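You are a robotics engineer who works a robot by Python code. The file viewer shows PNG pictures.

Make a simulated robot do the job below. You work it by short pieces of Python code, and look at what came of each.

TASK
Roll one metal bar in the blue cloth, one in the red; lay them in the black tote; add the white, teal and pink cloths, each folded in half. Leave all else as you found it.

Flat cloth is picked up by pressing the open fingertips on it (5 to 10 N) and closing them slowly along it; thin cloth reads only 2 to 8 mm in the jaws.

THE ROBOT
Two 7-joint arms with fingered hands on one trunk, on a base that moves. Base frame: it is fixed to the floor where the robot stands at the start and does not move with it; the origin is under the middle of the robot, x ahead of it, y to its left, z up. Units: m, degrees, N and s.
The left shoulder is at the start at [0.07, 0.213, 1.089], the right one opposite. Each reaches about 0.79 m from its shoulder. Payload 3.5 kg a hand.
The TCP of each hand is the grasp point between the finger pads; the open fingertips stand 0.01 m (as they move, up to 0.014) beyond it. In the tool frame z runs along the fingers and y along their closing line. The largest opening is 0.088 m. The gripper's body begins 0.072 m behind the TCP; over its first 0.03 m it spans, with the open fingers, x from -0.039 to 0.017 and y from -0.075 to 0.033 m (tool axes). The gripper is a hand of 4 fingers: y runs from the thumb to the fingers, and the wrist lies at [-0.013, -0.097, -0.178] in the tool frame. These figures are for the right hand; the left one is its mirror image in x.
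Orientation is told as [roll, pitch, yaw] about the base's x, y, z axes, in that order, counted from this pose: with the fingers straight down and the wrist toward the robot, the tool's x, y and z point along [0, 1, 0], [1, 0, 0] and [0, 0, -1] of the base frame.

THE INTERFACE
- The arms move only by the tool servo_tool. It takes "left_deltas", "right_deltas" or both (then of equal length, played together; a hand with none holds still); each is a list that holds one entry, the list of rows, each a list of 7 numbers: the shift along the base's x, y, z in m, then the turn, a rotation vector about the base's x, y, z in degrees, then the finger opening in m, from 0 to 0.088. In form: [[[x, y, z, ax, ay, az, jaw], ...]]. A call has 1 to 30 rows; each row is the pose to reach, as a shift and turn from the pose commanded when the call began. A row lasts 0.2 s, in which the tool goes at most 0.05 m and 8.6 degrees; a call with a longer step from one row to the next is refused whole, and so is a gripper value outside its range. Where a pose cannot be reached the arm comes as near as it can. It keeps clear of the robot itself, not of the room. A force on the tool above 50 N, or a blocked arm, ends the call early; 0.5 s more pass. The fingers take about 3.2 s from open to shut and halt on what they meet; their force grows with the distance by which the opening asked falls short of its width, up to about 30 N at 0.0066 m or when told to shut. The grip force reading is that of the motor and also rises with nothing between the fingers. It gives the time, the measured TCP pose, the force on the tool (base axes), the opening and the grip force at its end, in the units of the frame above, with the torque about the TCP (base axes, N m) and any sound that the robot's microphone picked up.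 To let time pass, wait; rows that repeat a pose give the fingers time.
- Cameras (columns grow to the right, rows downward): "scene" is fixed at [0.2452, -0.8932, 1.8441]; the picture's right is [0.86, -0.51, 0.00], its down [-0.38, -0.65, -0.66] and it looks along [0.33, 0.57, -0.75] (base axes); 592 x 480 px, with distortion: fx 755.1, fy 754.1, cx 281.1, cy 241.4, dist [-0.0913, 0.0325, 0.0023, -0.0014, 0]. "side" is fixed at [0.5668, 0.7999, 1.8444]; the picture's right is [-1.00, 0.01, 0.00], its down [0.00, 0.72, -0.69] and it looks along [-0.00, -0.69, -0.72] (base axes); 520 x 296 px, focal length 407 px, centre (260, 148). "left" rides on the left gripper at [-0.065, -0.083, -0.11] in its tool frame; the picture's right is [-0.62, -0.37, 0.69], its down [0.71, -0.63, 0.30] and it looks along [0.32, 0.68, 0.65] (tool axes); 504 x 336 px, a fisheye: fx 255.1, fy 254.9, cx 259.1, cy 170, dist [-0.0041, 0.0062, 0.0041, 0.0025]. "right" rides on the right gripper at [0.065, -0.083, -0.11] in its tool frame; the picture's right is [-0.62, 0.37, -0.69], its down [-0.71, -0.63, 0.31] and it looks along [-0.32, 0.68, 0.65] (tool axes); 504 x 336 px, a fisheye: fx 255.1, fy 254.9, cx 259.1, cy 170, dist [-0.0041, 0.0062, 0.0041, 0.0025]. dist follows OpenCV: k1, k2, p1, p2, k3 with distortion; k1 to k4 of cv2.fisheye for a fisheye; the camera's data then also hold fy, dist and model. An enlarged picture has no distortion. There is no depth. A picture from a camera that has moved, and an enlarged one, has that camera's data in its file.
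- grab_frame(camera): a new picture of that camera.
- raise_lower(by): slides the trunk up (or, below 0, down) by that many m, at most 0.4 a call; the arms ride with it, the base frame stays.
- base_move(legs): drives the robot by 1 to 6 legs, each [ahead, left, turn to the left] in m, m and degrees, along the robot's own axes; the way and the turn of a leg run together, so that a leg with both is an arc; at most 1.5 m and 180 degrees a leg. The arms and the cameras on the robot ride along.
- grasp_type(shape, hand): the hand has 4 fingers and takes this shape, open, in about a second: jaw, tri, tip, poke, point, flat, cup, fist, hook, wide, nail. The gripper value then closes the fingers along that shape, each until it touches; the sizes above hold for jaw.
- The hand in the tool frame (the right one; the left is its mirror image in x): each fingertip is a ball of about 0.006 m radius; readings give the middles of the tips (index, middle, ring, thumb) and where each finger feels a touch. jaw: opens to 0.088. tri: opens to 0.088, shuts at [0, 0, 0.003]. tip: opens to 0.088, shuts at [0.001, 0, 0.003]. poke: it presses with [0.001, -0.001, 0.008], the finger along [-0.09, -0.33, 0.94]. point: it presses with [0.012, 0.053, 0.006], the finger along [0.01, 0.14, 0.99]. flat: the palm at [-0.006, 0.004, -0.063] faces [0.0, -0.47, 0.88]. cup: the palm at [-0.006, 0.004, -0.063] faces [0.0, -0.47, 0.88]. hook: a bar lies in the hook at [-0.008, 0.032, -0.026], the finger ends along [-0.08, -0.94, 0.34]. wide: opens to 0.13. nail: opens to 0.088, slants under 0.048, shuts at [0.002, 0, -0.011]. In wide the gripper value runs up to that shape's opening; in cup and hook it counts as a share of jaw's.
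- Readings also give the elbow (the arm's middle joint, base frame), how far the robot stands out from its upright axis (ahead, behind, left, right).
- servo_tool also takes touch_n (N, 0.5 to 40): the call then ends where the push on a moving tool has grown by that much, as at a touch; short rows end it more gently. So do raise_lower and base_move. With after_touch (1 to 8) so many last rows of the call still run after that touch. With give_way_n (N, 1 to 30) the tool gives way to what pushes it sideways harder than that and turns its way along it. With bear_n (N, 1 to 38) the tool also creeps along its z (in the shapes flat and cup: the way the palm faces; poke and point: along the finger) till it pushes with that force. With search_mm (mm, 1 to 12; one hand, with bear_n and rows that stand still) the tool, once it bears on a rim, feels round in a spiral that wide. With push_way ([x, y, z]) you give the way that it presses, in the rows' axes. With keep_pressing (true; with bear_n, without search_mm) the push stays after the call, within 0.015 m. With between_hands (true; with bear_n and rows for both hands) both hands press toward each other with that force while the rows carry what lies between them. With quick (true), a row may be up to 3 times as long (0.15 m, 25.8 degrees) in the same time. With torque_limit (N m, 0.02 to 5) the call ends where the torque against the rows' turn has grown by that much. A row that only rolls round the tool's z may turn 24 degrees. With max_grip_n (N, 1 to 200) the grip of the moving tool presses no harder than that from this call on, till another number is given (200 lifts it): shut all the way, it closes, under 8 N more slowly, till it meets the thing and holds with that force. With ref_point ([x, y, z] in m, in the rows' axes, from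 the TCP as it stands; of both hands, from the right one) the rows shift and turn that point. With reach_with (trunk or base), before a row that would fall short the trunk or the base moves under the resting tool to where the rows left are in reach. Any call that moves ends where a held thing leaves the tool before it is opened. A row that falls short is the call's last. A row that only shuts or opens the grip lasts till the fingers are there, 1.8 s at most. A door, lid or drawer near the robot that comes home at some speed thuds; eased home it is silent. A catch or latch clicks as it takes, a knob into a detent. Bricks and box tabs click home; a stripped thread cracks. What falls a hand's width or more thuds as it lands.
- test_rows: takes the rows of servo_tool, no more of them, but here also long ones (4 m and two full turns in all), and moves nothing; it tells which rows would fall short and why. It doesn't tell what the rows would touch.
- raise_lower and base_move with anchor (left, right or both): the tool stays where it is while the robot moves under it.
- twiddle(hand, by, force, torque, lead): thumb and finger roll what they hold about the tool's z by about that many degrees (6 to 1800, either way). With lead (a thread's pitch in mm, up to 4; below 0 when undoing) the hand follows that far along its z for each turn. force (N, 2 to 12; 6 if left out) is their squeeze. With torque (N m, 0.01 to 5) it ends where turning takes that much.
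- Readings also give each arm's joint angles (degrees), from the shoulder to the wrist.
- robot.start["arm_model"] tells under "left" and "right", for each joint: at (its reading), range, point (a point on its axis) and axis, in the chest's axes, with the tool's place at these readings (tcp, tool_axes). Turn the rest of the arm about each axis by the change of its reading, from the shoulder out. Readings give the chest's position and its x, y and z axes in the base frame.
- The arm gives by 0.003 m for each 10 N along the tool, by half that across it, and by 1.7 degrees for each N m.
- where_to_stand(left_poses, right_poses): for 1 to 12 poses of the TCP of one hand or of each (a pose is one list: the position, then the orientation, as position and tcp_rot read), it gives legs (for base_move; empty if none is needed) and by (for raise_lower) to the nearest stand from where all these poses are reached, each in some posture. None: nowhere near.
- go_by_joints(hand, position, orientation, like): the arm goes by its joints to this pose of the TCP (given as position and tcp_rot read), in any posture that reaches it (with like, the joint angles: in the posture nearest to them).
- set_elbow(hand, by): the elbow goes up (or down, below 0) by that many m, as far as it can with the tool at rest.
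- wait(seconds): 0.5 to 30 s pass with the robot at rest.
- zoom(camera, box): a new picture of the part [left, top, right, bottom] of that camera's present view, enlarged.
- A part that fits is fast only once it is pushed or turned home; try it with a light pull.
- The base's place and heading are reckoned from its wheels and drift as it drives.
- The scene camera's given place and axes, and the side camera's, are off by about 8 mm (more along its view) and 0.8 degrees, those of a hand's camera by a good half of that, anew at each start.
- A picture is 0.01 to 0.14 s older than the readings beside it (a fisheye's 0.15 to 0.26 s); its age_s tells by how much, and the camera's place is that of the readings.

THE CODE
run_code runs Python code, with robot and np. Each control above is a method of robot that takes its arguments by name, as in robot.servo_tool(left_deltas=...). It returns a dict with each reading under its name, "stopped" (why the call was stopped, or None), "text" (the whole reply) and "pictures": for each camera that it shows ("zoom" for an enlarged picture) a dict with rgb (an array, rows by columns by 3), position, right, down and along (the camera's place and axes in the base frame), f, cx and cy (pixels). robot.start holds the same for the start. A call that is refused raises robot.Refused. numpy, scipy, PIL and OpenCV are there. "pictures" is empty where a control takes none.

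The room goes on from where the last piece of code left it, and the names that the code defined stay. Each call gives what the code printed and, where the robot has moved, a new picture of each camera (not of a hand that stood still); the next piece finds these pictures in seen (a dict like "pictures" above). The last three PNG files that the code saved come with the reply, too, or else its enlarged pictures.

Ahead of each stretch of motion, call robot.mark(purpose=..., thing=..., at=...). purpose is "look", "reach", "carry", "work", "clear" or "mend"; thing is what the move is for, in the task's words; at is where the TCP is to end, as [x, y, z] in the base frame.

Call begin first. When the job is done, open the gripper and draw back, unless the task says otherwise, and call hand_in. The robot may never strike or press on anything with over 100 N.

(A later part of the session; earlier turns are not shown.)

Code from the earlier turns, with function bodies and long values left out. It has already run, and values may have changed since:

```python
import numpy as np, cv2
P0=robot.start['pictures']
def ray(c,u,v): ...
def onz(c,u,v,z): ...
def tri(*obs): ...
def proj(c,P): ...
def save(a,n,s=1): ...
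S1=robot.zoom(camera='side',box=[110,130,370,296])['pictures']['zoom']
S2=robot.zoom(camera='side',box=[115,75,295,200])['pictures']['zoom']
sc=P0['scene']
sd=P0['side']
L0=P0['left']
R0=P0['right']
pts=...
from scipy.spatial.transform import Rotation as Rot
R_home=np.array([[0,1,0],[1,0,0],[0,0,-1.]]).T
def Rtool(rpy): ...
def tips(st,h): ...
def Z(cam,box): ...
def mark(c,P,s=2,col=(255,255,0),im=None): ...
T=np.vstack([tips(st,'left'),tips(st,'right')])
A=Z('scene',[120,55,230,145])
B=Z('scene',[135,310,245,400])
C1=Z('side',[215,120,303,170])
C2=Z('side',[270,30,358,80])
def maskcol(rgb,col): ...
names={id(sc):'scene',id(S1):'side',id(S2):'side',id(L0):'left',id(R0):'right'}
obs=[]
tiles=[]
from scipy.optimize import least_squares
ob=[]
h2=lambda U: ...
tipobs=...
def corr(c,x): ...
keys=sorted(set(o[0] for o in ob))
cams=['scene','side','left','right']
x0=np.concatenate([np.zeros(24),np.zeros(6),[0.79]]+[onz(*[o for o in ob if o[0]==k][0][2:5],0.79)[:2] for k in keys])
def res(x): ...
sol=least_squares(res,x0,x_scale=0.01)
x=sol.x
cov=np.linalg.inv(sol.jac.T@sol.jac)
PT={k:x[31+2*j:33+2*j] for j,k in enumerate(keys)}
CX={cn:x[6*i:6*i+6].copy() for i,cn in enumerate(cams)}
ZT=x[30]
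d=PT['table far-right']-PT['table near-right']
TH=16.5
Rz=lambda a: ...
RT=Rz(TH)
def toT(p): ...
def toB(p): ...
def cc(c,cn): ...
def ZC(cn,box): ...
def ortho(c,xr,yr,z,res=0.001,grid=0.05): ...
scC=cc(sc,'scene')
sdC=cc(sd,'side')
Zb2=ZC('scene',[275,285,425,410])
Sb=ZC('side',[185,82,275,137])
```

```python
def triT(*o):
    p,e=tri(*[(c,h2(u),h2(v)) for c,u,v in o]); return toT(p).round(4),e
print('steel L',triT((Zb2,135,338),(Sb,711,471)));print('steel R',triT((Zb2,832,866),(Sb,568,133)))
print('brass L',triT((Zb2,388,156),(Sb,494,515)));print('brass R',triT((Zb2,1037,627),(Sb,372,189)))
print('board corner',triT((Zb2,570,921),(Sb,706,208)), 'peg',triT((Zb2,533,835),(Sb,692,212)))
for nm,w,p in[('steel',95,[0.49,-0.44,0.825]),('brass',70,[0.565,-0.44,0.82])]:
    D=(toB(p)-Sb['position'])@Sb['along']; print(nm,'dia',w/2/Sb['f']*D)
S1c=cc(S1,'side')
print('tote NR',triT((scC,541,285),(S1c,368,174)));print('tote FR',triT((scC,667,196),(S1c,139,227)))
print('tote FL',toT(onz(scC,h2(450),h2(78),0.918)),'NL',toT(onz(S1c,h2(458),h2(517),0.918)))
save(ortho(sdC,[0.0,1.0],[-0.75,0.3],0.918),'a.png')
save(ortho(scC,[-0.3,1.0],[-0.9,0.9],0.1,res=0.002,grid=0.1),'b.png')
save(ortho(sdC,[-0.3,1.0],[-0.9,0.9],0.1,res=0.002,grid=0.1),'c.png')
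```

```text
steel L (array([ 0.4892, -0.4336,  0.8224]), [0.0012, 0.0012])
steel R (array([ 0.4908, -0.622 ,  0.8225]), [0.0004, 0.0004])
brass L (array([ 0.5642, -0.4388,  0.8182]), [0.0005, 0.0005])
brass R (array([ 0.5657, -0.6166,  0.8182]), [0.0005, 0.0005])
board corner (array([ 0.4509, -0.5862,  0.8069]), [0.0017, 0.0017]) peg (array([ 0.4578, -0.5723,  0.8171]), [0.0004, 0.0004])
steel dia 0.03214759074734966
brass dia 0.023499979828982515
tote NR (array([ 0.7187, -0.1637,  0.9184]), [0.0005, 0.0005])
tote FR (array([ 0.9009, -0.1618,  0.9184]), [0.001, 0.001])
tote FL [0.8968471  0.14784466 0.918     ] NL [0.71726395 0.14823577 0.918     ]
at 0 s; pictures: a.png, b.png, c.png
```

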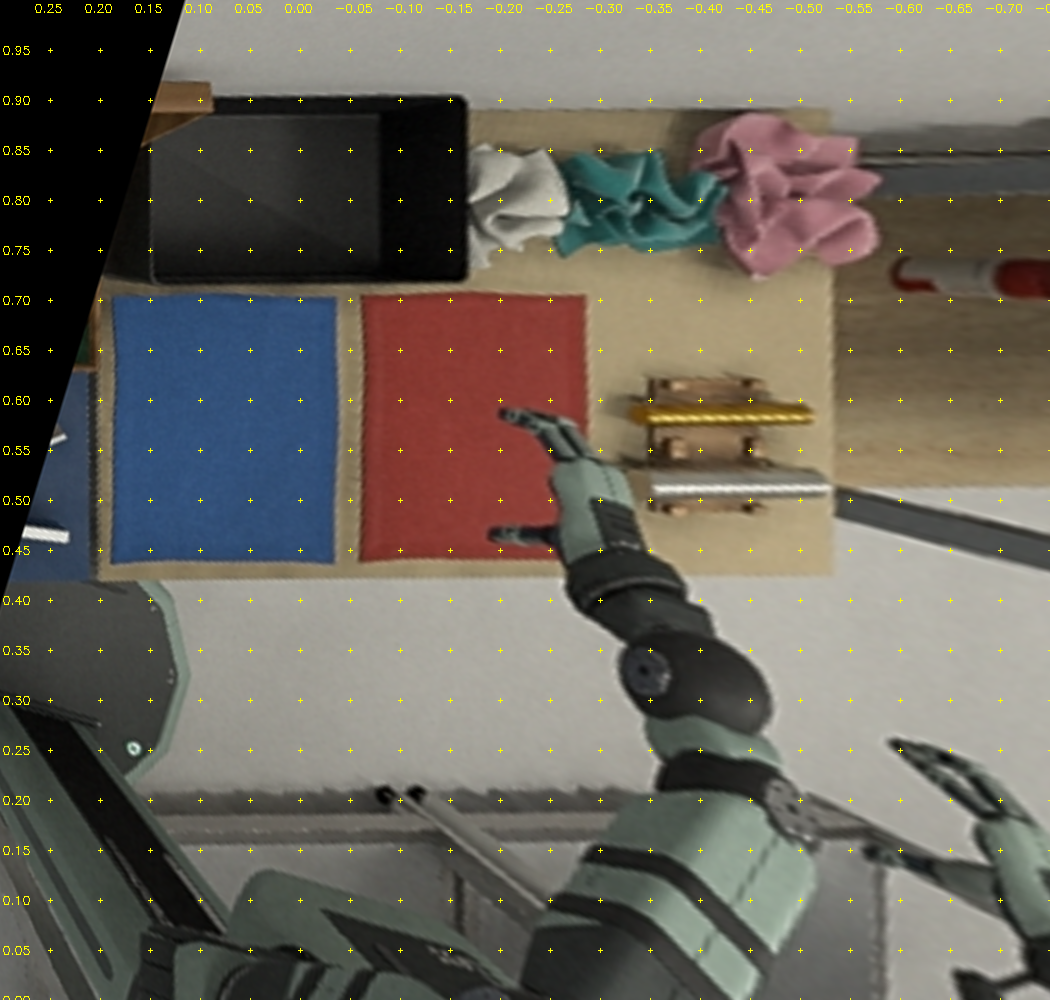

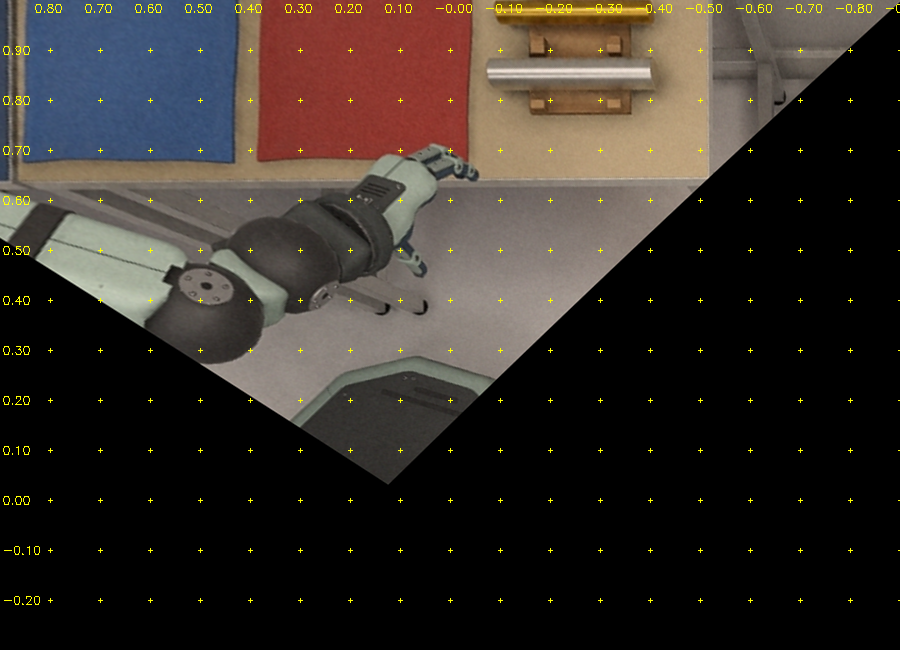

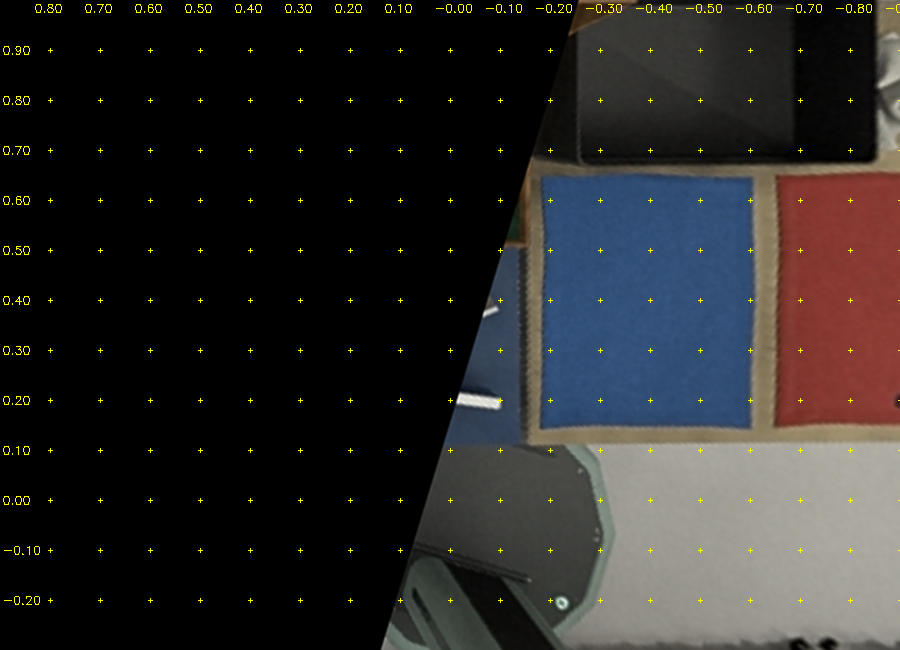

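```python
AM=robot.start['arm_model']
def rotm(ax,a):
    K=np.array([[0,-ax[2],ax[1]],[ax[2],0,-ax[0]],[-ax[1],ax[0],0]]);return np.eye(3)+np.sin(a)*K+(1-np.cos(a))*K@K
def fk(h,q):
    m=AM[h];R=np.eye(3);t=np.zeros(3);ps=[];axs=[]
    for i in range(7):
        ax=np.array(m['axis'][i]);ax=ax/np.linalg.norm(ax);p=np.array(m['point'][i])
        ps.append(R@p+t);axs.append(R@ax)
        Ri=rotm(ax,np.radians(q[i]-m['at'][i]));t=R@(p-Ri@p)+t;R=R@Ri
    return R@np.array(m['tcp'])+t,R@np.array(m['tool_axes']).T,np.array(ps),np.array(axs)
def ik(h,p,R,q0,n=60):
    q=np.array(q0,float);lim=np.array(AM[h]['range']);mid=lim.mean(1);half=(lim[:,1]-lim[:,0])/2
    for it in range(n):
        t,Rc,ps,axs=fk(h,q);e=np.r_[p-t,0.3*Rot.from_matrix(R@Rc.T).as_rotvec()]
        J=np.vstack([np.cross(axs,t-ps).T,0.3*axs.T]);Ji=J.T@np.linalg.inv(J@J.T+1e-4*np.eye(6))
        g=-((q-mid)/half)**5*0.15*(it<n-10)
        dq=Ji@e+(np.eye(7)-Ji@J)@g;dq*=min(1,0.3/np.abs(dq).max())
        q=np.clip(q+np.degrees(dq),lim[:,0]+2,lim[:,1]-2)
    t,Rc,ps,axs=fk(h,q);e=np.r_[p-t,0.3*Rot.from_matrix(R@Rc.T).as_rotvec()]
    return q,np.linalg.norm(e),ps
def RTt(pitch=0,yaw=0,roll=0): return Rtool([roll,pitch,yaw])   # in table frame
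def trial(bx,by,bz,poses):
    for nm,h,p,pi,ya in poses:
        q,e,ps=ik(h,np.array(p)-[bx,by,bz],RTt(pi,ya),AM[h]['at'])
        print('  %-16s %s err %.3f'%(nm,h[0],e),q.round(0),'elbow',(ps[3]+[bx,by,bz]).round(2))
poses=[('steel','right',[.49,-.528,.82],0,0),('on blue','right',[.49,.012,.82],0,0),('flap','left',[.42,.012,.81],0,0),('flap','right',[.42,-.267,.81],0,0),
('flat start','left',[.42,.012,.83],-28,0),('flat start','right',[.42,-.267,.83],-28,0),('turn fwd','left',[.53,.012,.83],45,0),('turn fwd','right',[.65,-.267,.83],45,0),
('red roll','left',[.67,-.267,.82],0,0),('tote far','left',[.85,0,.83],5,0),('tote near','left',[.78,0,.83],20,0),('tote R','right',[.85,-.11,.87],0,45),('white','left',[.86,-.22,.82],0,0),('pink','right',[.86,-.68,.82],0,0),('pink','left',[.8,-.52,.82],0,-40)]
for b in[(0.05,-0.22,1.089),(0.13,-0.22,1.089)]:
    print(b);trial(*b,poses)
```

```text
(0.05, -0.22, 1.089)
  steel            r err 0.000 [133.   5. -29. 127. -32.  26. -23.] elbow [ 0.35 -0.47  1.27]
  on blue          r err 0.169 [ 93. -21.  80.  54.  82.  28.   1.] elbow [ 0.38 -0.3   1.1 ]
  flap             l err 0.030 [132.  46.  22. 142.  38.  45. -15.] elbow [0.29 0.2  1.21]
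  flap             r err 0.000 [122.  -7.  51. 135.  64.  30.  46.] elbow [ 0.37 -0.37  1.23]
  flat start       l err 0.091 [117.  29.  14. 142.  42.  98.  11.] elbow [0.36 0.13 1.18]
  flat start       r err 0.006 [ 95.  10.  38. 141. -29. 113. -65.] elbow [ 0.41 -0.46  1.09]
  turn fwd         l err 0.000 [120.  15.  22.  81.  38. -44. -26.] elbow [0.38 0.06 1.21]
  turn fwd         r err 0.021 [ 86. -15.   1.   4.   0. -89.  14.] elbow [ 0.4  -0.36  1.04]
  red roll         l err 0.000 [101. -12.  55.  55.  53.   6. -17.] elbow [ 0.4  -0.09  1.13]
  tote far         l err 0.059 [ 87.   2.   1.   9.  -0. -45.  -2.] elbow [0.41 0.   1.05]
  tote near        l err 0.041 [ 86.   2.   0.   4.  -0. -64.  -2.] elbow [0.41 0.   1.04]
  tote R           r err 0.125 [ 89. -20.  24.   4.   0. -48. -32.] elbow [ 0.39 -0.32  1.06]
  white            l err 0.090 [ 91. -20. -14.  21.  -1. -34.  25.] elbow [ 0.4  -0.1   1.07]
  pink             r err 0.110 [ 91.  26.  17.  22.   1. -35. -30.] elbow [ 0.39 -0.55  1.07]
  pink             l err 0.271 [ 93. -21.   2.  22.  -1. -31.   1.] elbow [ 0.39 -0.11  1.08]
(0.13, -0.22, 1.089)
  steel            r err 0.008 [134.  10. -38. 142. -46.  34. -46.] elbow [ 0.42 -0.5   1.27]
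  on blue          r err 0.180 [102. -21.  75.  74.  82.  19.  26.] elbow [ 0.46 -0.3   1.14]
  flap             l err 0.205 [145.  54.   8. 142.  42.  56. -14.] elbow [0.32 0.23 1.22]
  flap             r err 0.051 [120. -21.  60. 142.  80.  27.  79.] elbow [ 0.43 -0.3   1.21]
  flat start       l err 0.165 [106.  43.  13. 142.  45. 113.   2.] elbow [0.42 0.19 1.13]
  flat start       r err 0.106 [ 83.   2.  43. 142. -15. 113. -53.] elbow [ 0.49 -0.43  1.03]
  turn fwd         l err 0.000 [129.  25.  25. 105.  41. -31. -21.] elbow [0.43 0.11 1.24]
  turn fwd         r err 0.000 [112. -18.  -7.  58. -31. -59.  39.] elbow [ 0.47 -0.34  1.17]
  red roll         l err 0.000 [108.  -7.  57.  83.  58.  15.   1.] elbow [ 0.48 -0.07  1.16]
  tote far         l err 0.000 [ 99.   6.  20.  34.  19. -31. -23.] elbow [0.49 0.01 1.11]
  tote near        l err 0.000 [107.   8.  22.  47.  28. -39. -26.] elbow [0.49 0.02 1.15]
  tote R           r err 0.050 [ 97. -18.  21.  21.  -1. -40. -28.] elbow [ 0.48 -0.33  1.1 ]
  white            l err 0.026 [ 91. -21. -16.  21.  -1. -36.  28.] elbow [ 0.48 -0.1   1.07]
  pink             r err 0.040 [ 91.  29.  19.  22.   1. -37. -34.] elbow [ 0.46 -0.57  1.07]
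  pink             l err 0.292 [ 92. -21.  -2.  21.  -1. -33.   5.] elbow [ 0.47 -0.11  1.07]
at 0 s; pictures: none, as the robot has not moved
```

```python
SEEDS=[[130,5,0,110,0,0,0],[110,-10,-40,80,-40,0,0],[110,-10,40,80,40,0,0],[140,-15,-60,100,-60,0,0],[140,-15,60,100,60,0,0],[20,20,0,80,0,0,0],[50,-10,-90,80,0,0,0],[50,-10,90,80,0,0,0]]
def best(h,p,R,seeds=SEEDS):
    out=[]
    lim=np.array(AM[h]['range'])
    for s in seeds:
        q,e,ps=ik(h,p,R,s,40); m=np.minimum(q-lim[:,0],lim[:,1]-q).min()
        out.append((e>0.002,-m if e<=0.002 else e,q,e,ps))
    out.sort(key=lambda o:o[:2]); return out[0][2:]
def trial(bx,by,bz,poses,hd=0,seeds=SEEDS[:5]):
    for nm,h,p,pi,ya in poses:
        q,e,ps=best(h,Rz(-hd)@(np.array(p)-[bx,by,bz]),Rz(-hd)@RTt(pi,ya),seeds)
        print('  %-12s %s err %.3f'%(nm,h[0],e),q.round(0),'elbow',(Rz(hd)@ps[3]+[bx,by,bz]).round(2))
poses=[('steel','right',[.49,-.528,.82],0,0),('brass','right',[.565,-.528,.82],0,0),('on blue','right',[.50,.012,.82],0,0)]
for h,y in(('left',.012),('right',-.267)):
    poses+=[('flap',h,[.42,y,.81],0,0),('grip back',h,[.49,y,.82],-30,0),('turn fwd',h,[.53,y,.84],45,0),('flat start',h,[.46,y,.80],-26,0),('flat end',h,[.63,y,.80],-26,0)]
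for b in[(0.0,0.0,1.089),(-0.02,-0.05,1.089),(-0.03,-0.02,1.04)]:
    print(b);trial(*b,poses)
```

```text
(0.0, 0.0, 1.089)
  steel        r err 0.000 [130.  39. -32.  84. -31.  -8. -36.] elbow [ 0.25 -0.41  1.21]
  brass        r err 0.000 [117.  58.  25.  65.  17. -19. -66.] elbow [ 0.23 -0.46  1.14]
  on blue      r err 0.000 [114.  -3.  54. 100.  57.  18.  11.] elbow [ 0.34 -0.18  1.19]
  flap         l err 0.000 [118.  -5.  53. 120.  61.  25.  31.] elbow [0.33 0.17 1.21]
  grip back    l err 0.015 [110. -21.  40. 112.  82.  49.  61.] elbow [0.33 0.09 1.16]
  turn fwd     l err 0.000 [110. -17.  15.  50.  13. -66.  10.] elbow [0.34 0.12 1.16]
  flat start   l err 0.034 [109. -21.  40. 115.  82.  47.  66.] elbow [0.33 0.09 1.15]
  flat end     l err 0.000 [99. -0. 48. 82. 41. 47. -9.] elbow [0.36 0.19 1.12]
  flap         r err 0.000 [127.  62.  33. 133.  41.  35. -35.] elbow [ 0.2  -0.46  1.16]
  grip back    r err 0.000 [115.  33.  -9. 127. -66.  59. -82.] elbow [ 0.3  -0.37  1.17]
  turn fwd     r err 0.000 [112.  13.  21.  57.  47. -56. -41.] elbow [ 0.35 -0.27  1.17]
  flat start   r err 0.000 [112.  43.  -3. 130. -63.  57. -92.] elbow [ 0.28 -0.41  1.14]
  flat end     r err 0.000 [113.  27.  11.  95. -10.  40. -35.] elbow [ 0.32 -0.34  1.17]
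(-0.02, -0.05, 1.089)
  steel        r err 0.000 [130.  33. -28.  90. -27.  -3. -33.] elbow [ 0.25 -0.43  1.22]
  brass        r err 0.000 [117.  54.  26.  70.  18. -13. -60.] elbow [ 0.22 -0.49  1.15]
  on blue      r err 0.000 [109. -10.  58.  85.  60.  15.   6.] elbow [ 0.32 -0.19  1.17]
  flap         l err 0.000 [119.   5.  47. 123.  55.  29.  21.] elbow [0.31 0.17 1.22]
  grip back    l err 0.000 [111. -13.  35. 115.  76.  56.  54.] elbow [0.32 0.08 1.17]
  turn fwd     l err 0.000 [109. -13.  10.  48.   9. -68.   7.] elbow [0.33 0.09 1.16]
  flat start   l err 0.000 [110. -17.  34. 119.  78.  54.  61.] elbow [0.32 0.06 1.16]
  flat end     l err 0.000 [103.   5.  40.  83.  30.  44. -13.] elbow [0.34 0.17 1.13]
  flap         r err 0.000 [124.  44.  35. 131.  41.  36. -18.] elbow [ 0.25 -0.45  1.19]
  grip back    r err 0.000 [120.   5.  -8. 126. -31.  71. -29.] elbow [ 0.32 -0.29  1.21]
  turn fwd     r err 0.000 [108.   5.  20.  49.  45. -61. -37.] elbow [ 0.34 -0.28  1.16]
  flat start   r err 0.000 [117.   3. -12. 129. -39.  72. -33.] elbow [ 0.32 -0.28  1.2 ]
  flat end     r err 0.000 [110.  22.  20.  92.   1.  41. -29.] elbow [ 0.32 -0.36  1.16]
(-0.03, -0.02, 1.04)
  steel        r err 0.000 [135.  34. -31.  84. -28. -12. -31.] elbow [ 0.22 -0.41  1.19]
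  brass        r err 0.000 [120.  53.  27.  61.  23. -22. -64.] elbow [ 0.21 -0.46  1.11]
  on blue      r err 0.000 [118.  -4.  56.  91.  57.   9.   6.] elbow [ 0.3  -0.19  1.17]
  flap         l err 0.000 [126.   3.  53. 120.  58.  18.  21.] elbow [0.29 0.19 1.2 ]
  grip back    l err 0.000 [120. -12.  43. 115.  73.  49.  45.] elbow [0.29 0.11 1.16]
  turn fwd     l err 0.000 [104. -14.   1.  30. -31. -81.  43.] elbow [0.32 0.12 1.08]
  flat start   l err 0.000 [119. -15.  43. 119.  74.  46.  52.] elbow [0.29 0.1  1.16]
  flat end     l err 0.000 [106.   3.  47.  81.  38.  40. -12.] elbow [0.33 0.19 1.1 ]
  flap         r err 0.000 [132.  54.  39. 131.  49.  26. -25.] elbow [ 0.19 -0.46  1.15]
  grip back    r err 0.000 [130.   6. -16. 128. -38.  61. -32.] elbow [ 0.28 -0.27  1.21]
  turn fwd     r err 0.000 [112.   5.  11.  46.  37. -71. -35.] elbow [ 0.32 -0.25  1.13]
  flat start   r err 0.000 [128.   8. -18. 132. -44.  61. -39.] elbow [ 0.28 -0.28  1.2 ]
  flat end     r err 0.000 [116.  31.  24.  93.   3.  34. -36.] elbow [ 0.28 -0.37  1.13]
at 0 s; pictures: none, as the robot has not moved
```

```python
from scipy.interpolate import PchipInterpolator
# frames: table frame T; told frame = W['R']@T + W['t']
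W={'R':Rz(TH),'t':np.zeros(3)}
def t2b(p): return np.array(p,float)@W['R'].T+W['t']
def b2t(p): return (np.array(p,float)-W['t'])@W['R']
def camT(c,cn):
    d=dict(corr(c,CX[cn])) if cn in('scene','side') else dict(c)
    if cn in('scene','side'): R=RT;t=np.zeros(3)
    else: R=W['R'];t=W['t']
    d['position']=(np.array(d['position'])-t)@R
    for a in('right','down','along'): d[a]=np.array(d[a])@R
    return d
def G(cn): return camT(robot.grab_frame(camera=cn)['pictures'][cn],cn)
def ZZ(cn,box): return camT(Z(cn,box),cn)
BASE={'scene':camT(sc,'scene'),'side':camT(sd,'side')}
def look(cn,p,size):
    c=BASE[cn] if cn in BASE else G(cn)
    u,v=proj(c,p)[0];H,Wd=c['rgb'].shape[:2];D=np.linalg.norm(np.array(p)-c['position'])
    w=min(size/2*c['f']/D,Wd/2);h=w*H/Wd
    x0=min(max(u-w,0),Wd-2*w);y0=min(max(v-h,0),H-2*h)
    return ZZ(cn,[x0,y0,x0+2*w,y0+2*h])
def ortho(c,xr,yr,z,res=0.001,grid=0.05):
    xs=np.arange(xr[1],xr[0],-res);ys=np.arange(yr[1],yr[0],-res)
    Y,X=np.meshgrid(ys,xs);P=np.stack([X.ravel(),Y.ravel(),np.full(X.size,z)],1)
    uv=proj(c,P).reshape(X.shape+(2,)).astype(np.float32)
    im=cv2.remap(np.ascontiguousarray(c['rgb']),uv[...,0],uv[...,1],cv2.INTER_CUBIC)
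    if grid:
        for gx in np.arange(np.ceil(xr[0]/grid)*grid,xr[1],grid):
            r=int(round((xr[1]-gx)/res)); cv2.putText(im,'%.2f'%gx,(2,r+4),0,0.4,(255,255,0))
            for gy in np.arange(np.ceil(yr[0]/grid)*grid,yr[1],grid):
                cv2.drawMarker(im,(int(round((yr[1]-gy)/res)),r),(255,255,0),cv2.MARKER_CROSS,5,1)
        for gy in np.arange(np.ceil(yr[0]/grid)*grid,yr[1],grid):
            cv2.putText(im,'%.2f'%gy,(int(round((yr[1]-gy)/res))-16,12),0,0.4,(255,255,0))
    return im
ST={'r':robot.start};CMD={}
def poseT(h,r=None):
    r=r or ST['r']; return b2t(r[h+'_position']),W['R'].T@Rtool(r[h+'_tcp_rot'])
def tipsT(h):
    p,R=poseT(h); return p+np.array(ST['r'][h+'_fingertips'])@R.T
def sync(hs=('left','right')):
    for h in hs:
        p,R=poseT(h); CMD[h]=[p,R,CMD[h][2] if h in CMD else 0.088]
def rep(r,hs=('left','right')):
    ST['r']=r
    print('t',r.get('time'),'stopped:',r.get('stopped'))
    for h in hs:
        p,R=poseT(h);e=Rot.from_matrix(R@R_home.T).as_euler('xyz',degrees=True)
        print(' ',h,p.round(4),'rpy',e.round(1),'F',(np.array(r[h+'_contact_force'])@W['R']).round(1),'M',r[h+'_moment'],'w',r[h+'_grip_width'],'gf',r[h+'_finger_force'],'q',np.round(r[h+'_joint angles']))
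    for ln in r['text'].split('\n'):
        if not any(ln.startswith(k) for k in('time','left_p','right_p','left_tcp','right_tcp','left_cont','right_cont','left_mom','right_mom','left_grip_w','right_grip_w','left_finger_f','right_finger_f','left_shape','right_shape','left_fingertips','right_fingertips','left_joint','right_joint','left_elbow','right_elbow','trunk travel','robot x','stands out','chest')): print('   >',ln)
def WP(p,pitch=0,yaw=0,jaw=None,roll=0,n=None,R=None): return dict(p=np.array(p,float),R=RTt(pitch,yaw,roll) if R is None else R,jaw=jaw,n=n)
def plan(h,wps,v=0.036,w=6.0,start=None):
    p0,R0_,j0=start or CMD[h];P=[p0];Rv=[np.zeros(3)];J=[j0];N=[0];Rp=R0_
    for k in wps:
        j=J[-1] if k['jaw'] is None else k['jaw']
        ang=np.degrees(Rot.from_matrix(k['R']@Rp.T).magnitude());Rp=k['R']
        n=k['n'] or max(1,int(np.ceil(max(np.linalg.norm(k['p']-P[-1])/v,ang/w,abs(j-J[-1])/0.0058))))
        P.append(k['p']);Rv.append(Rot.from_matrix(k['R']@R0_.T).as_rotvec());J.append(j);N.append(N[-1]+n)
    Y=np.c_[np.array(P),np.degrees(Rv)];N=np.array(N)
    if len(N)>2:
        f=PchipInterpolator(N,Y);t=np.arange(1,N[-1]+1);rows=f(t)
    else:
        t=np.arange(1,N[-1]+1);s=t/N[-1];s=0.5*s+0.5*(3*s**2-2*s**3);rows=Y[0]+np.outer(s,Y[1]-Y[0])
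    jaw=np.interp(t,N,J)
    return [(r[:3],Rot.from_rotvec(np.radians(r[3:])).as_matrix()@R0_,j) for r,j in zip(rows,jaw)]
def torows(h,path):
    p0,R0_,_=CMD[h]
    return [[float(a) for a in np.r_[W['R']@(p-p0),W['R']@np.degrees(Rot.from_matrix(R@R0_.T).as_rotvec()),j]] for p,R,j in path]
def subdiv(paths):
    out={h:[] for h in paths};prev={h:tuple(CMD[h]) for h in paths};n=max(len(p) for p in paths.values())
    for i in range(n):
        cur={h:paths[h][min(i,len(paths[h])-1)] for h in paths}
        k=max(int(np.ceil(max(np.linalg.norm(cur[h][0]-prev[h][0])/0.049,np.degrees(Rot.from_matrix(cur[h][1]@prev[h][1].T).magnitude())/8.4,1e-6))) for h in paths)
        for h in paths:
            rv=Rot.from_matrix(cur[h][1]@prev[h][1].T).as_rotvec()
            for a in range(1,k+1):
                s=a/k;out[h].append((prev[h][0]+s*(cur[h][0]-prev[h][0]),Rot.from_rotvec(s*rv).as_matrix()@prev[h][1],prev[h][2]+s*(cur[h][2]-prev[h][2])))
        prev=cur
    return out
def run(paths,quiet=False,**kw):
    paths=subdiv(paths);n=len(next(iter(paths.values())));m=int(np.ceil(n/np.ceil(n/30)))
    for i in range(0,n,m):
        a={h+'_deltas':[torows(h,paths[h][i:i+m])] for h in paths}
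        r=robot.servo_tool(**a,**kw);ST['r']=r
        for h in paths: CMD[h]=list(paths[h][i:i+m][-1])
        if r['stopped'] or 'bear_n' in kw or 'give_way_n' in kw: sync(list(paths))
        if r['stopped']: break
    if not quiet or r['stopped']: rep(r,list(paths))
    return r
def go(left=None,right=None,v=0.036,w=6.0,**kw):
    return run({h:plan(h,x,v,w) for h,x in(('left',left),('right',right)) if x},**kw)
def test(left=None,right=None):
    ps=subdiv({h:plan(h,x) for h,x in(('left',left),('right',right)) if x})
    n=len(next(iter(ps.values())));idx=np.unique(np.round(np.linspace(0,n-1,min(n,30))).astype(int))
    print('test',n,'rows:',robot.test_rows(**{h+'_deltas':[torows(h,[ps[h][i] for i in idx])] for h in ps})['text'])
def mk(purpose,thing,at): robot.mark(purpose=purpose,thing=thing,at=[round(float(a),4) for a in t2b(at)])
mk('reach','metal bar',[0.49,-0.528,0.823])
r=robot.base_move(legs=[[-0.013,-0.053,16.5]]);rep(r);sync()
print(r['robot x, y, heading'],b2t(r['chest position']))
```

```text
t 1.8 stopped: None
  left [0.5376 0.0128 1.0435] rpy [0.6 0.4 0.1] F [-0.4 -0.1  0. ] M [0.02, -0.04, 0.02] w 0.0876 gf 0.0 q [150.   3.  39.  94.  40. -20.  -1.]
  right [ 0.3593 -0.424   1.0118] rpy [0.4 0.4 0.6] F [-0.3  0.2  0.1] M [-0.01, -0.03, -0.01] w 0.0877 gf 0.0 q [150. -11. -74. 130. -67. -10. -28.]
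[-0.0074, -0.0548, 16.9] [-0.01778    -0.05157404  1.0887    ]
at 2 s; pictures: scene, right, left, side
```

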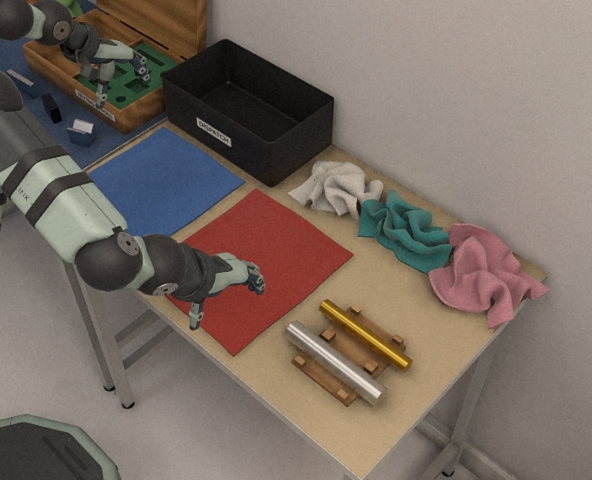

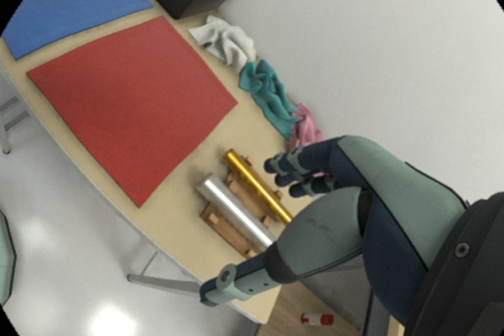

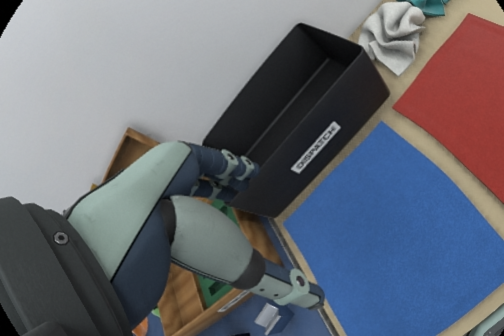

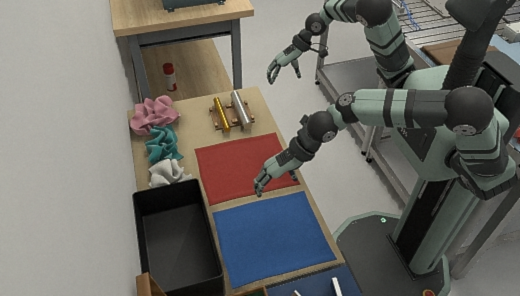

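```python
def tipview(fn='a.png',hs=('left','right'),size=0.2):
    rows=[]
    for h in hs:
        p,_=poseT(h);a=mark(look('scene',p,size),tipsT(h),s=1);b=mark(look('side',p,size*1.3),tipsT(h),s=1)
        b=cv2.resize(b,(int(b.shape[1]*a.shape[0]/b.shape[0]),a.shape[0]));rows.append(np.hstack([a,b]))
    save(np.vstack(rows),fn)
tipview()
test(right=[WP([.48,-.524,.90],jaw=0.06),WP([.49,-.524,.823]),WP([.49,-.50,.89]),WP([.495,-.1,.89]),WP([.495,.016,.86]),WP([.495,.016,.82])],left=[WP([.45,.25,1.0])])
```

```text
test 29 rows: every row is in reach
left fingertips at the last pose, as now bent (base frame): [[0.407, 0.377, 0.999], [0.404, 0.391, 0.998], [0.4, 0.404, 1.0], [0.311, 0.354, 0.999]]
right fingertips at the last pose, as now bent (base frame): [[0.514, 0.176, 0.819], [0.519, 0.162, 0.818], [0.523, 0.149, 0.821], [0.421, 0.143, 0.82]]
at 2 s; pictures: scene, side, a.png
```

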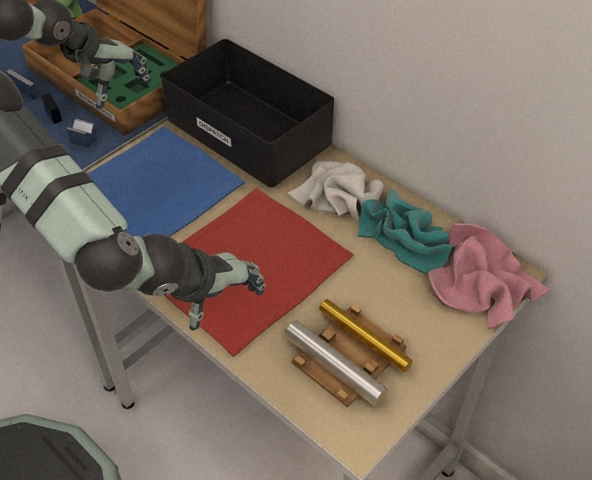

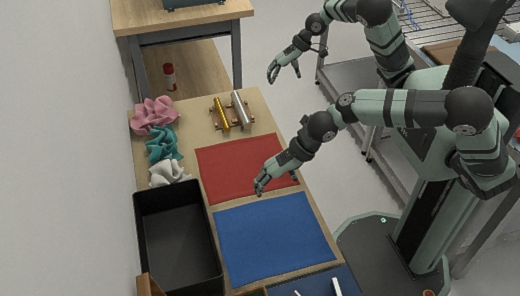

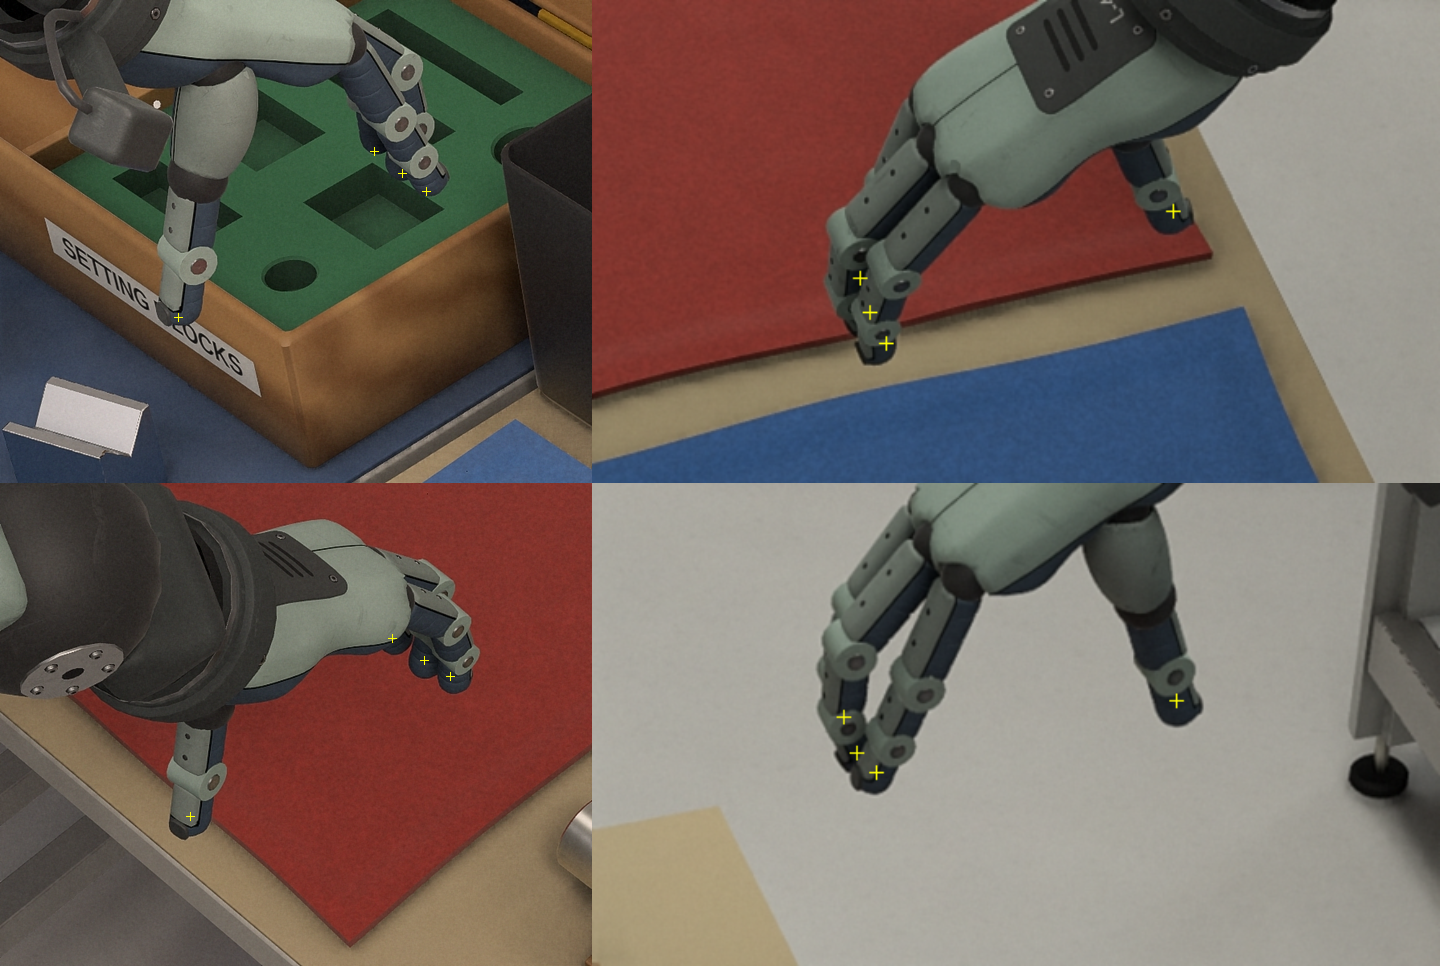

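```python
mk('reach','metal bar (silver)',[.49,-.524,.8225])
go(right=[WP([.482,-.518,.90],jaw=0.064,n=6),WP([.49,-.524,.845],jaw=0.058,n=3)])
r=go(right=[WP([.49,-.524,.8225],n=4)],touch_n=5)
tipview(hs=('right',),size=0.16)
```

```text
t 4.5 stopped: None
  right [ 0.4895 -0.5231  0.8455] rpy [0. 0. 0.] F [-0.1 -0.2  0.3] M [0.02, 0.02, 0.01] w 0.0568 gf 0.0 q [120.  15. -53.  90. -55.   7. -15.]
   > right joints allow a turn about the tool's z of: [170.0, -50.0]
t 5.9 stopped: None
  right [ 0.4894 -0.523   0.8229] rpy [0.1 0.  0. ] F [ 0.   0.  -0.1] M [0.01, 0.0, 0.0] w 0.0568 gf 0.0 q [117.  16. -51.  89. -54.  10. -15.]
   > right joints allow a turn about the tool's z of: [170.0, -50.0]
at 6 s; pictures: scene, right, side, a.png
```

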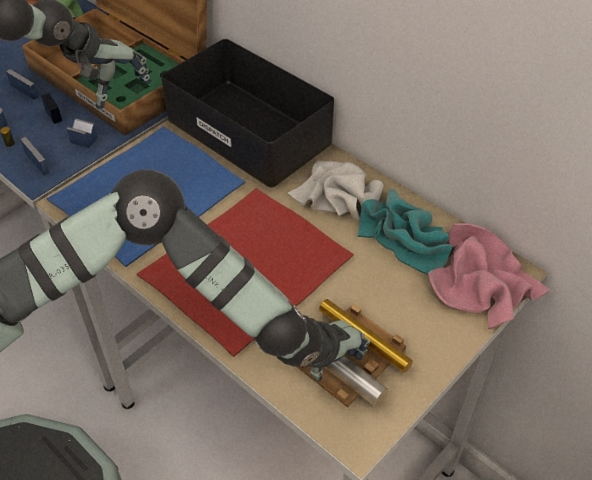

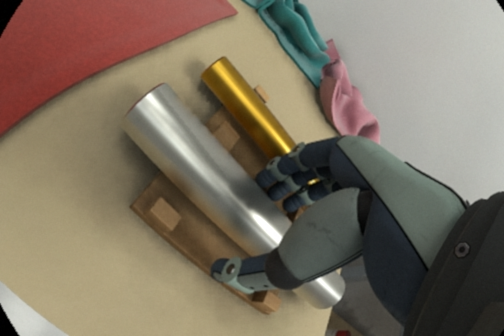

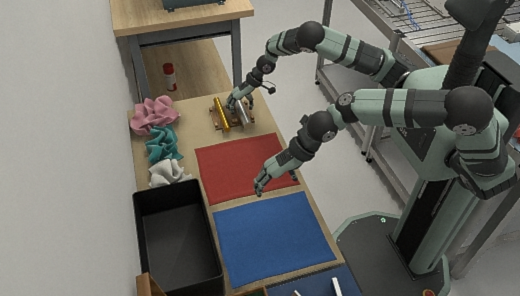

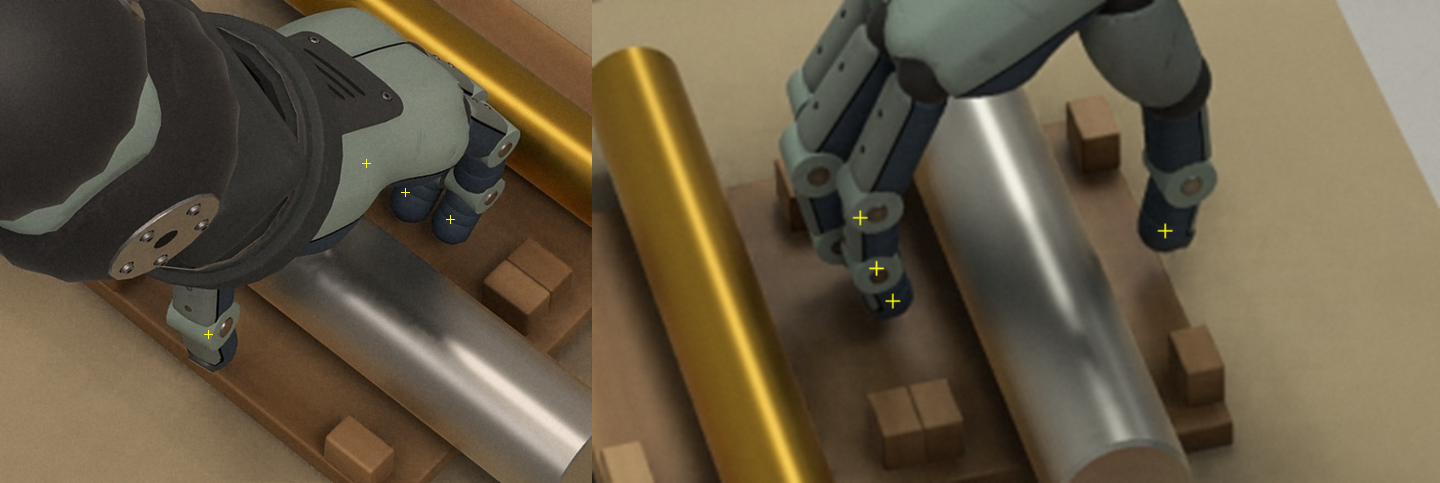

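```python
def grip(left=None,right=None,n=1,**kw):
    return run({h:[(CMD[h][0],CMD[h][1],j)]*n for h,j in(('left',left),('right',right)) if j is not None},**kw)
r=grip(right=0.018);print(r['right_fingertips'])
mk('carry','metal bar (silver) to the blue cloth',[.495,.016,.82])
r=go(right=[WP([.49,-.52,.875],n=4)]);print(r['right_fingertips'])
tipview(hs=('right',),size=0.26)
```

```text
t 7.4 stopped: None
  right [ 0.4893 -0.5231  0.8225] rpy [0.1 0.1 0.1] F [ 0.1 -0.7  0.1] M [0.0, -0.01, -0.02] w 0.0238 gf 29.4 q [117.  16. -51.  89. -54.  10. -15.]
   > left_mean force: [-0.11, -0.36, -0.06]
   > right_mean force: [0.28, -0.07, 0.05]
   > right_touch: [[0.0055, 0.0164, 0.0029], [-0.0095, 0.0162, 0.0018], [-0.0232, 0.0159, 0.0004], [0.0007, -0.017, 0.0026]]
   > right joints allow a turn about the tool's z of: [170.0, -50.0]
[[0.0053, 0.0203, 0.0027], [-0.0086, 0.0201, 0.0024], [-0.0238, 0.0214, -0.0006], [0.0014, -0.0197, 0.0021]]
t 8.7 stopped: None
  right [ 0.4891 -0.5193  0.8768] rpy [0. 0. 0.] F [ 0.1  0.2 -4.6] M [-0.01, -0.01, -0.02] w 0.0225 gf 20.4 q [124.  13. -55.  92. -56.   4. -14.]
   > right_touch: [[0.0044, 0.0159, 0.0032], [-0.0091, 0.0151, 0.0028], [-0.0237, 0.0155, 0.0005], [0.0009, -0.017, 0.0019]]
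   > right joints allow a turn about the tool's z of: [180.0, -50.0]
[[0.0052, 0.0189, 0.0027], [-0.009, 0.0189, 0.0036], [-0.0232, 0.0191, 0.0001], [0.0011, -0.0214, 0.0023]]
at 9 s; pictures: scene, right, side, a.png
```

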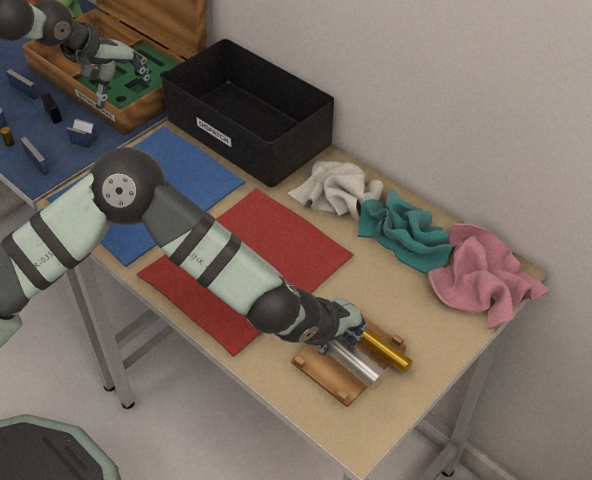

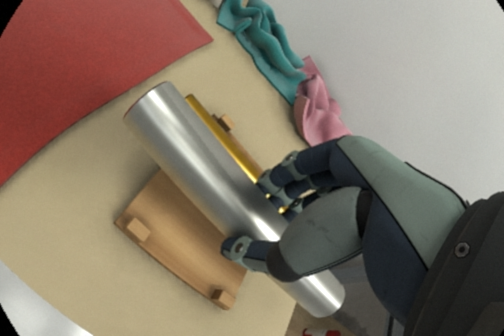

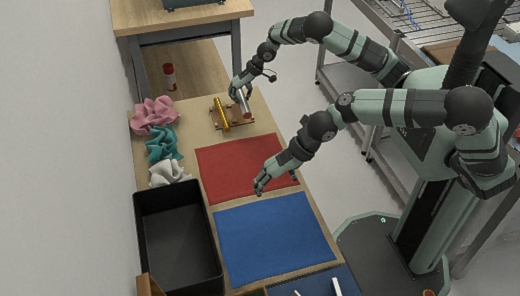

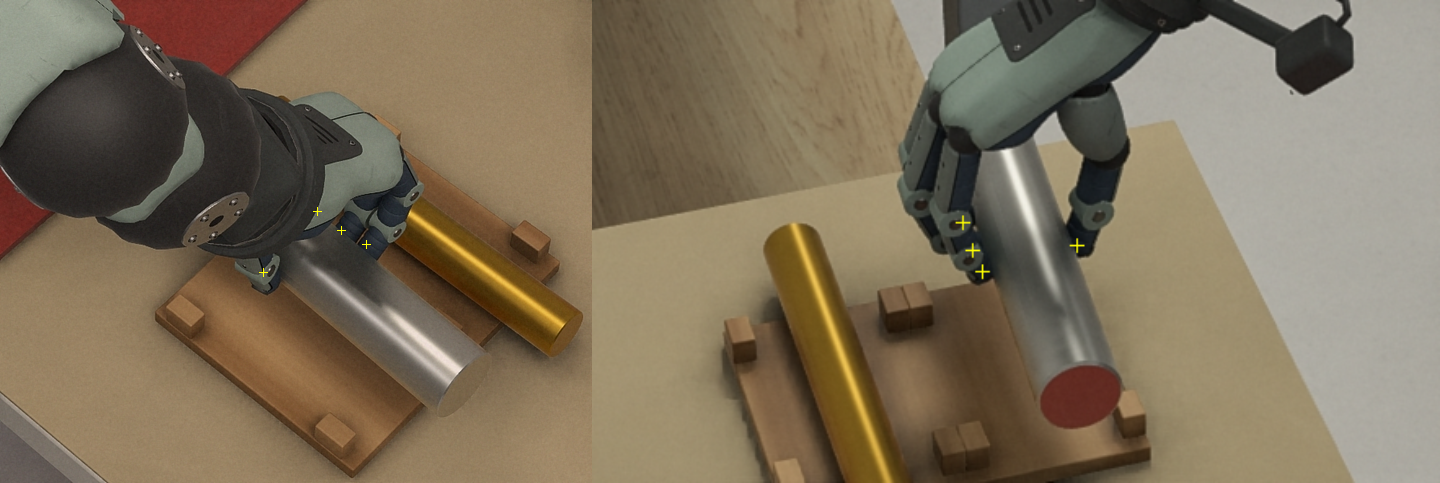

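```python
go(right=[WP([.492,-.42,.885],n=3),WP([.495,-.08,.875],n=8),WP([.495,.016,.832],n=4)],left=[WP([.45,.20,1.0],jaw=0.05,n=8)])
r=go(right=[WP([.495,.016,.813],n=5)],touch_n=3)
tipview(hs=('right',),size=0.3)
```

```text
t 13.5 stopped: None
  left [0.449  0.2019 1.0006] rpy [0.1 0.2 0.2] F [ 0.  -0.2 -0.4] M [0.04, -0.02, 0.01] w 0.0491 gf 0.0 q [167.  35.  19. 126.  37.  -5. -18.]
  right [0.4943 0.0178 0.8325] rpy [0.1 0.1 0.1] F [-0.3  0.5 -4.5] M [-0.04, -0.04, -0.04] w 0.0224 gf 20.1 q [120. -16.  48.  90.  50.   7.  16.]
   > right_touch: [[0.0048, 0.0149, 0.0033], [-0.0093, 0.0152, 0.0024], [-0.0241, 0.0151, 0.0004], [-0.0003, -0.0179, 0.0026]]
   > left joints allow a turn about the tool's z of: [220.0, -130.0]
   > right joints allow a turn about the tool's z of: [10.0, -150.0]
t 15.1 stopped: stopped in row 5 (right hand): the force on the tool changed by as much as was asked; the commanded pose now lies on the row's line, as far along as the tool got
  right [0.4947 0.0168 0.819 ] rpy [0.1 0.1 0.1] F [ 0.1 -0.  -2.7] M [0.0, 0.01, -0.01] w 0.0227 gf 20.6 q [116. -15.  50.  89.  52.  10.  14.]
   > right_touch: [[0.0054, 0.0155, 0.003], [-0.0103, 0.0154, 0.0026], [-0.0224, 0.0146, 0.0004], [-0.0012, -0.0175, 0.0025]]
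   > right joints allow a turn about the tool's z of: [10.0, -140.0]
   > stopped in row 5 (right hand): the force on the tool changed by as much as was asked; the commanded pose now lies on the row's line, as far along as the tool got
at 15 s; pictures: scene, right, left, side, a.png
```

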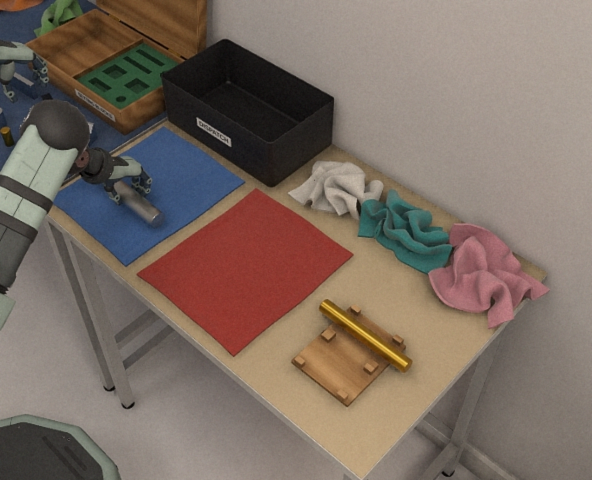

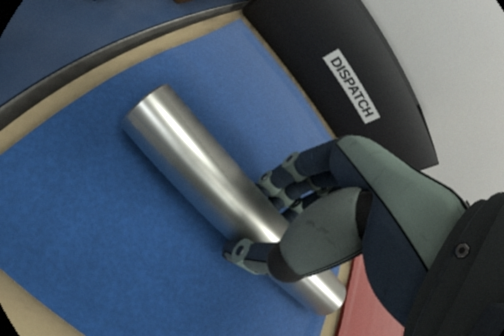

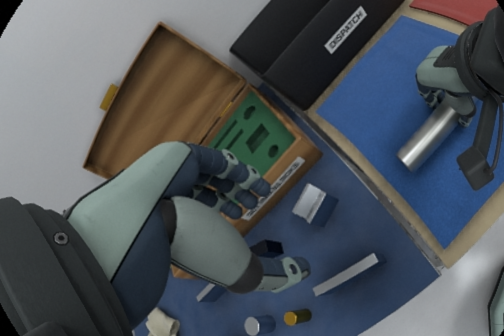

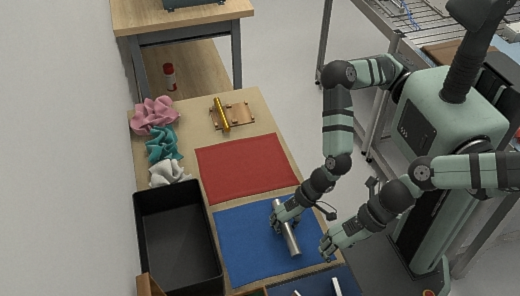

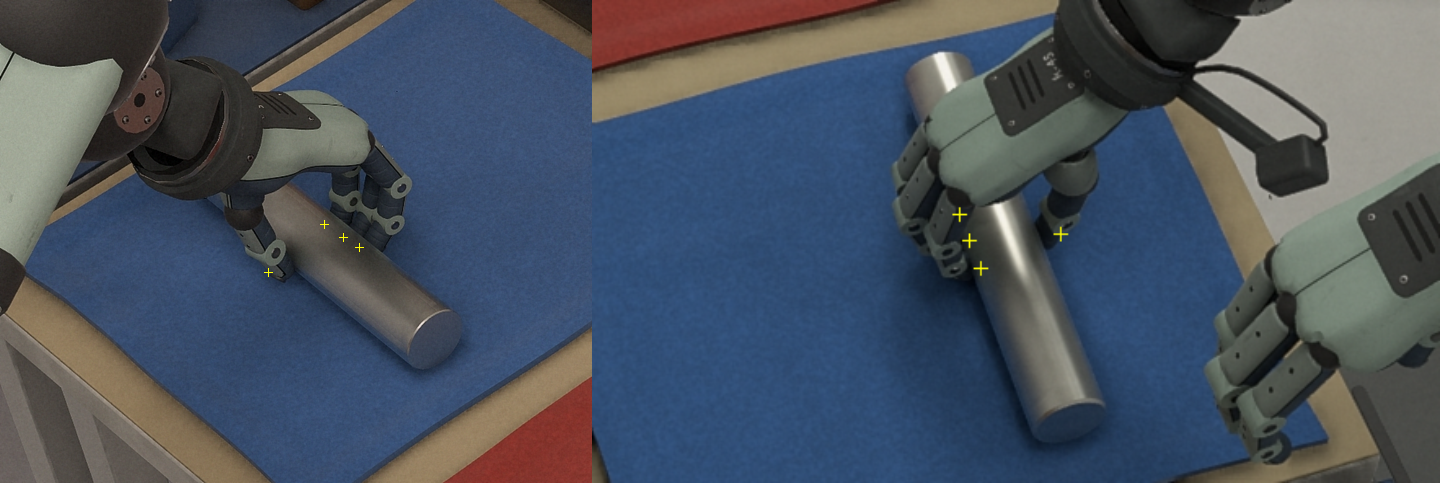

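```python
mk('clear','metal bar (silver)',[.495,.0,.89])
go(right=[WP([.495,.016,.8178],jaw=0.026,n=2),WP([.495,.016,.8178],jaw=0.046,n=4)],quiet=True)
mk('reach','blue cloth edge (left), brass bar (right)',[.43,.012,.86])
go(right=[WP([.495,.008,.875],jaw=0.048,n=3),WP([.53,-.30,.91],n=8),WP([.563,-.523,.875],n=7)],
   left=[WP([.45,.20,1.0],n=5),WP([.435,.09,.93],jaw=0.04,n=7),WP([.428,.012,.86],jaw=0.036,n=6)])
a=look('side',[.5,.012,.81],0.42);b=look('scene',[.5,.012,.81],0.36)
save(mark(a,tipsT('left')),'a.png');save(ortho(b,[.36,.72],[-.16,.2],.818,res=0.0005),'b.png')
print(ST['r']['left_fingertips'])
```

```text
t 22.5 stopped: None
  left [0.4268 0.0129 0.8606] rpy [0.1 0.  0. ] F [ 0.   0.  -0.1] M [0.0, -0.01, 0.01] w 0.0371 gf 0.0 q [138.  -2.  38. 126.  39.  18.  24.]
  right [ 0.5625 -0.5225  0.875 ] rpy [-0.3 -0.2 -0.3] F [ 0.2  0.  -0.1] M [0.0, 0.01, 0.0] w 0.0484 gf 0.1 q [131.  54.  19.  77.  23. -14. -59.]
   > left joints allow a turn about the tool's z of: [200.0, -50.0]
   > right joints allow a turn about the tool's z of: [90.0, -60.0]
[[-0.0056, 0.0241, 0.003], [0.0097, 0.0234, 0.0035], [0.0234, 0.0254, 0.0003], [0.0001, -0.0249, 0.0024]]
at 23 s; pictures: scene, right, left, side, a.png, b.png
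```

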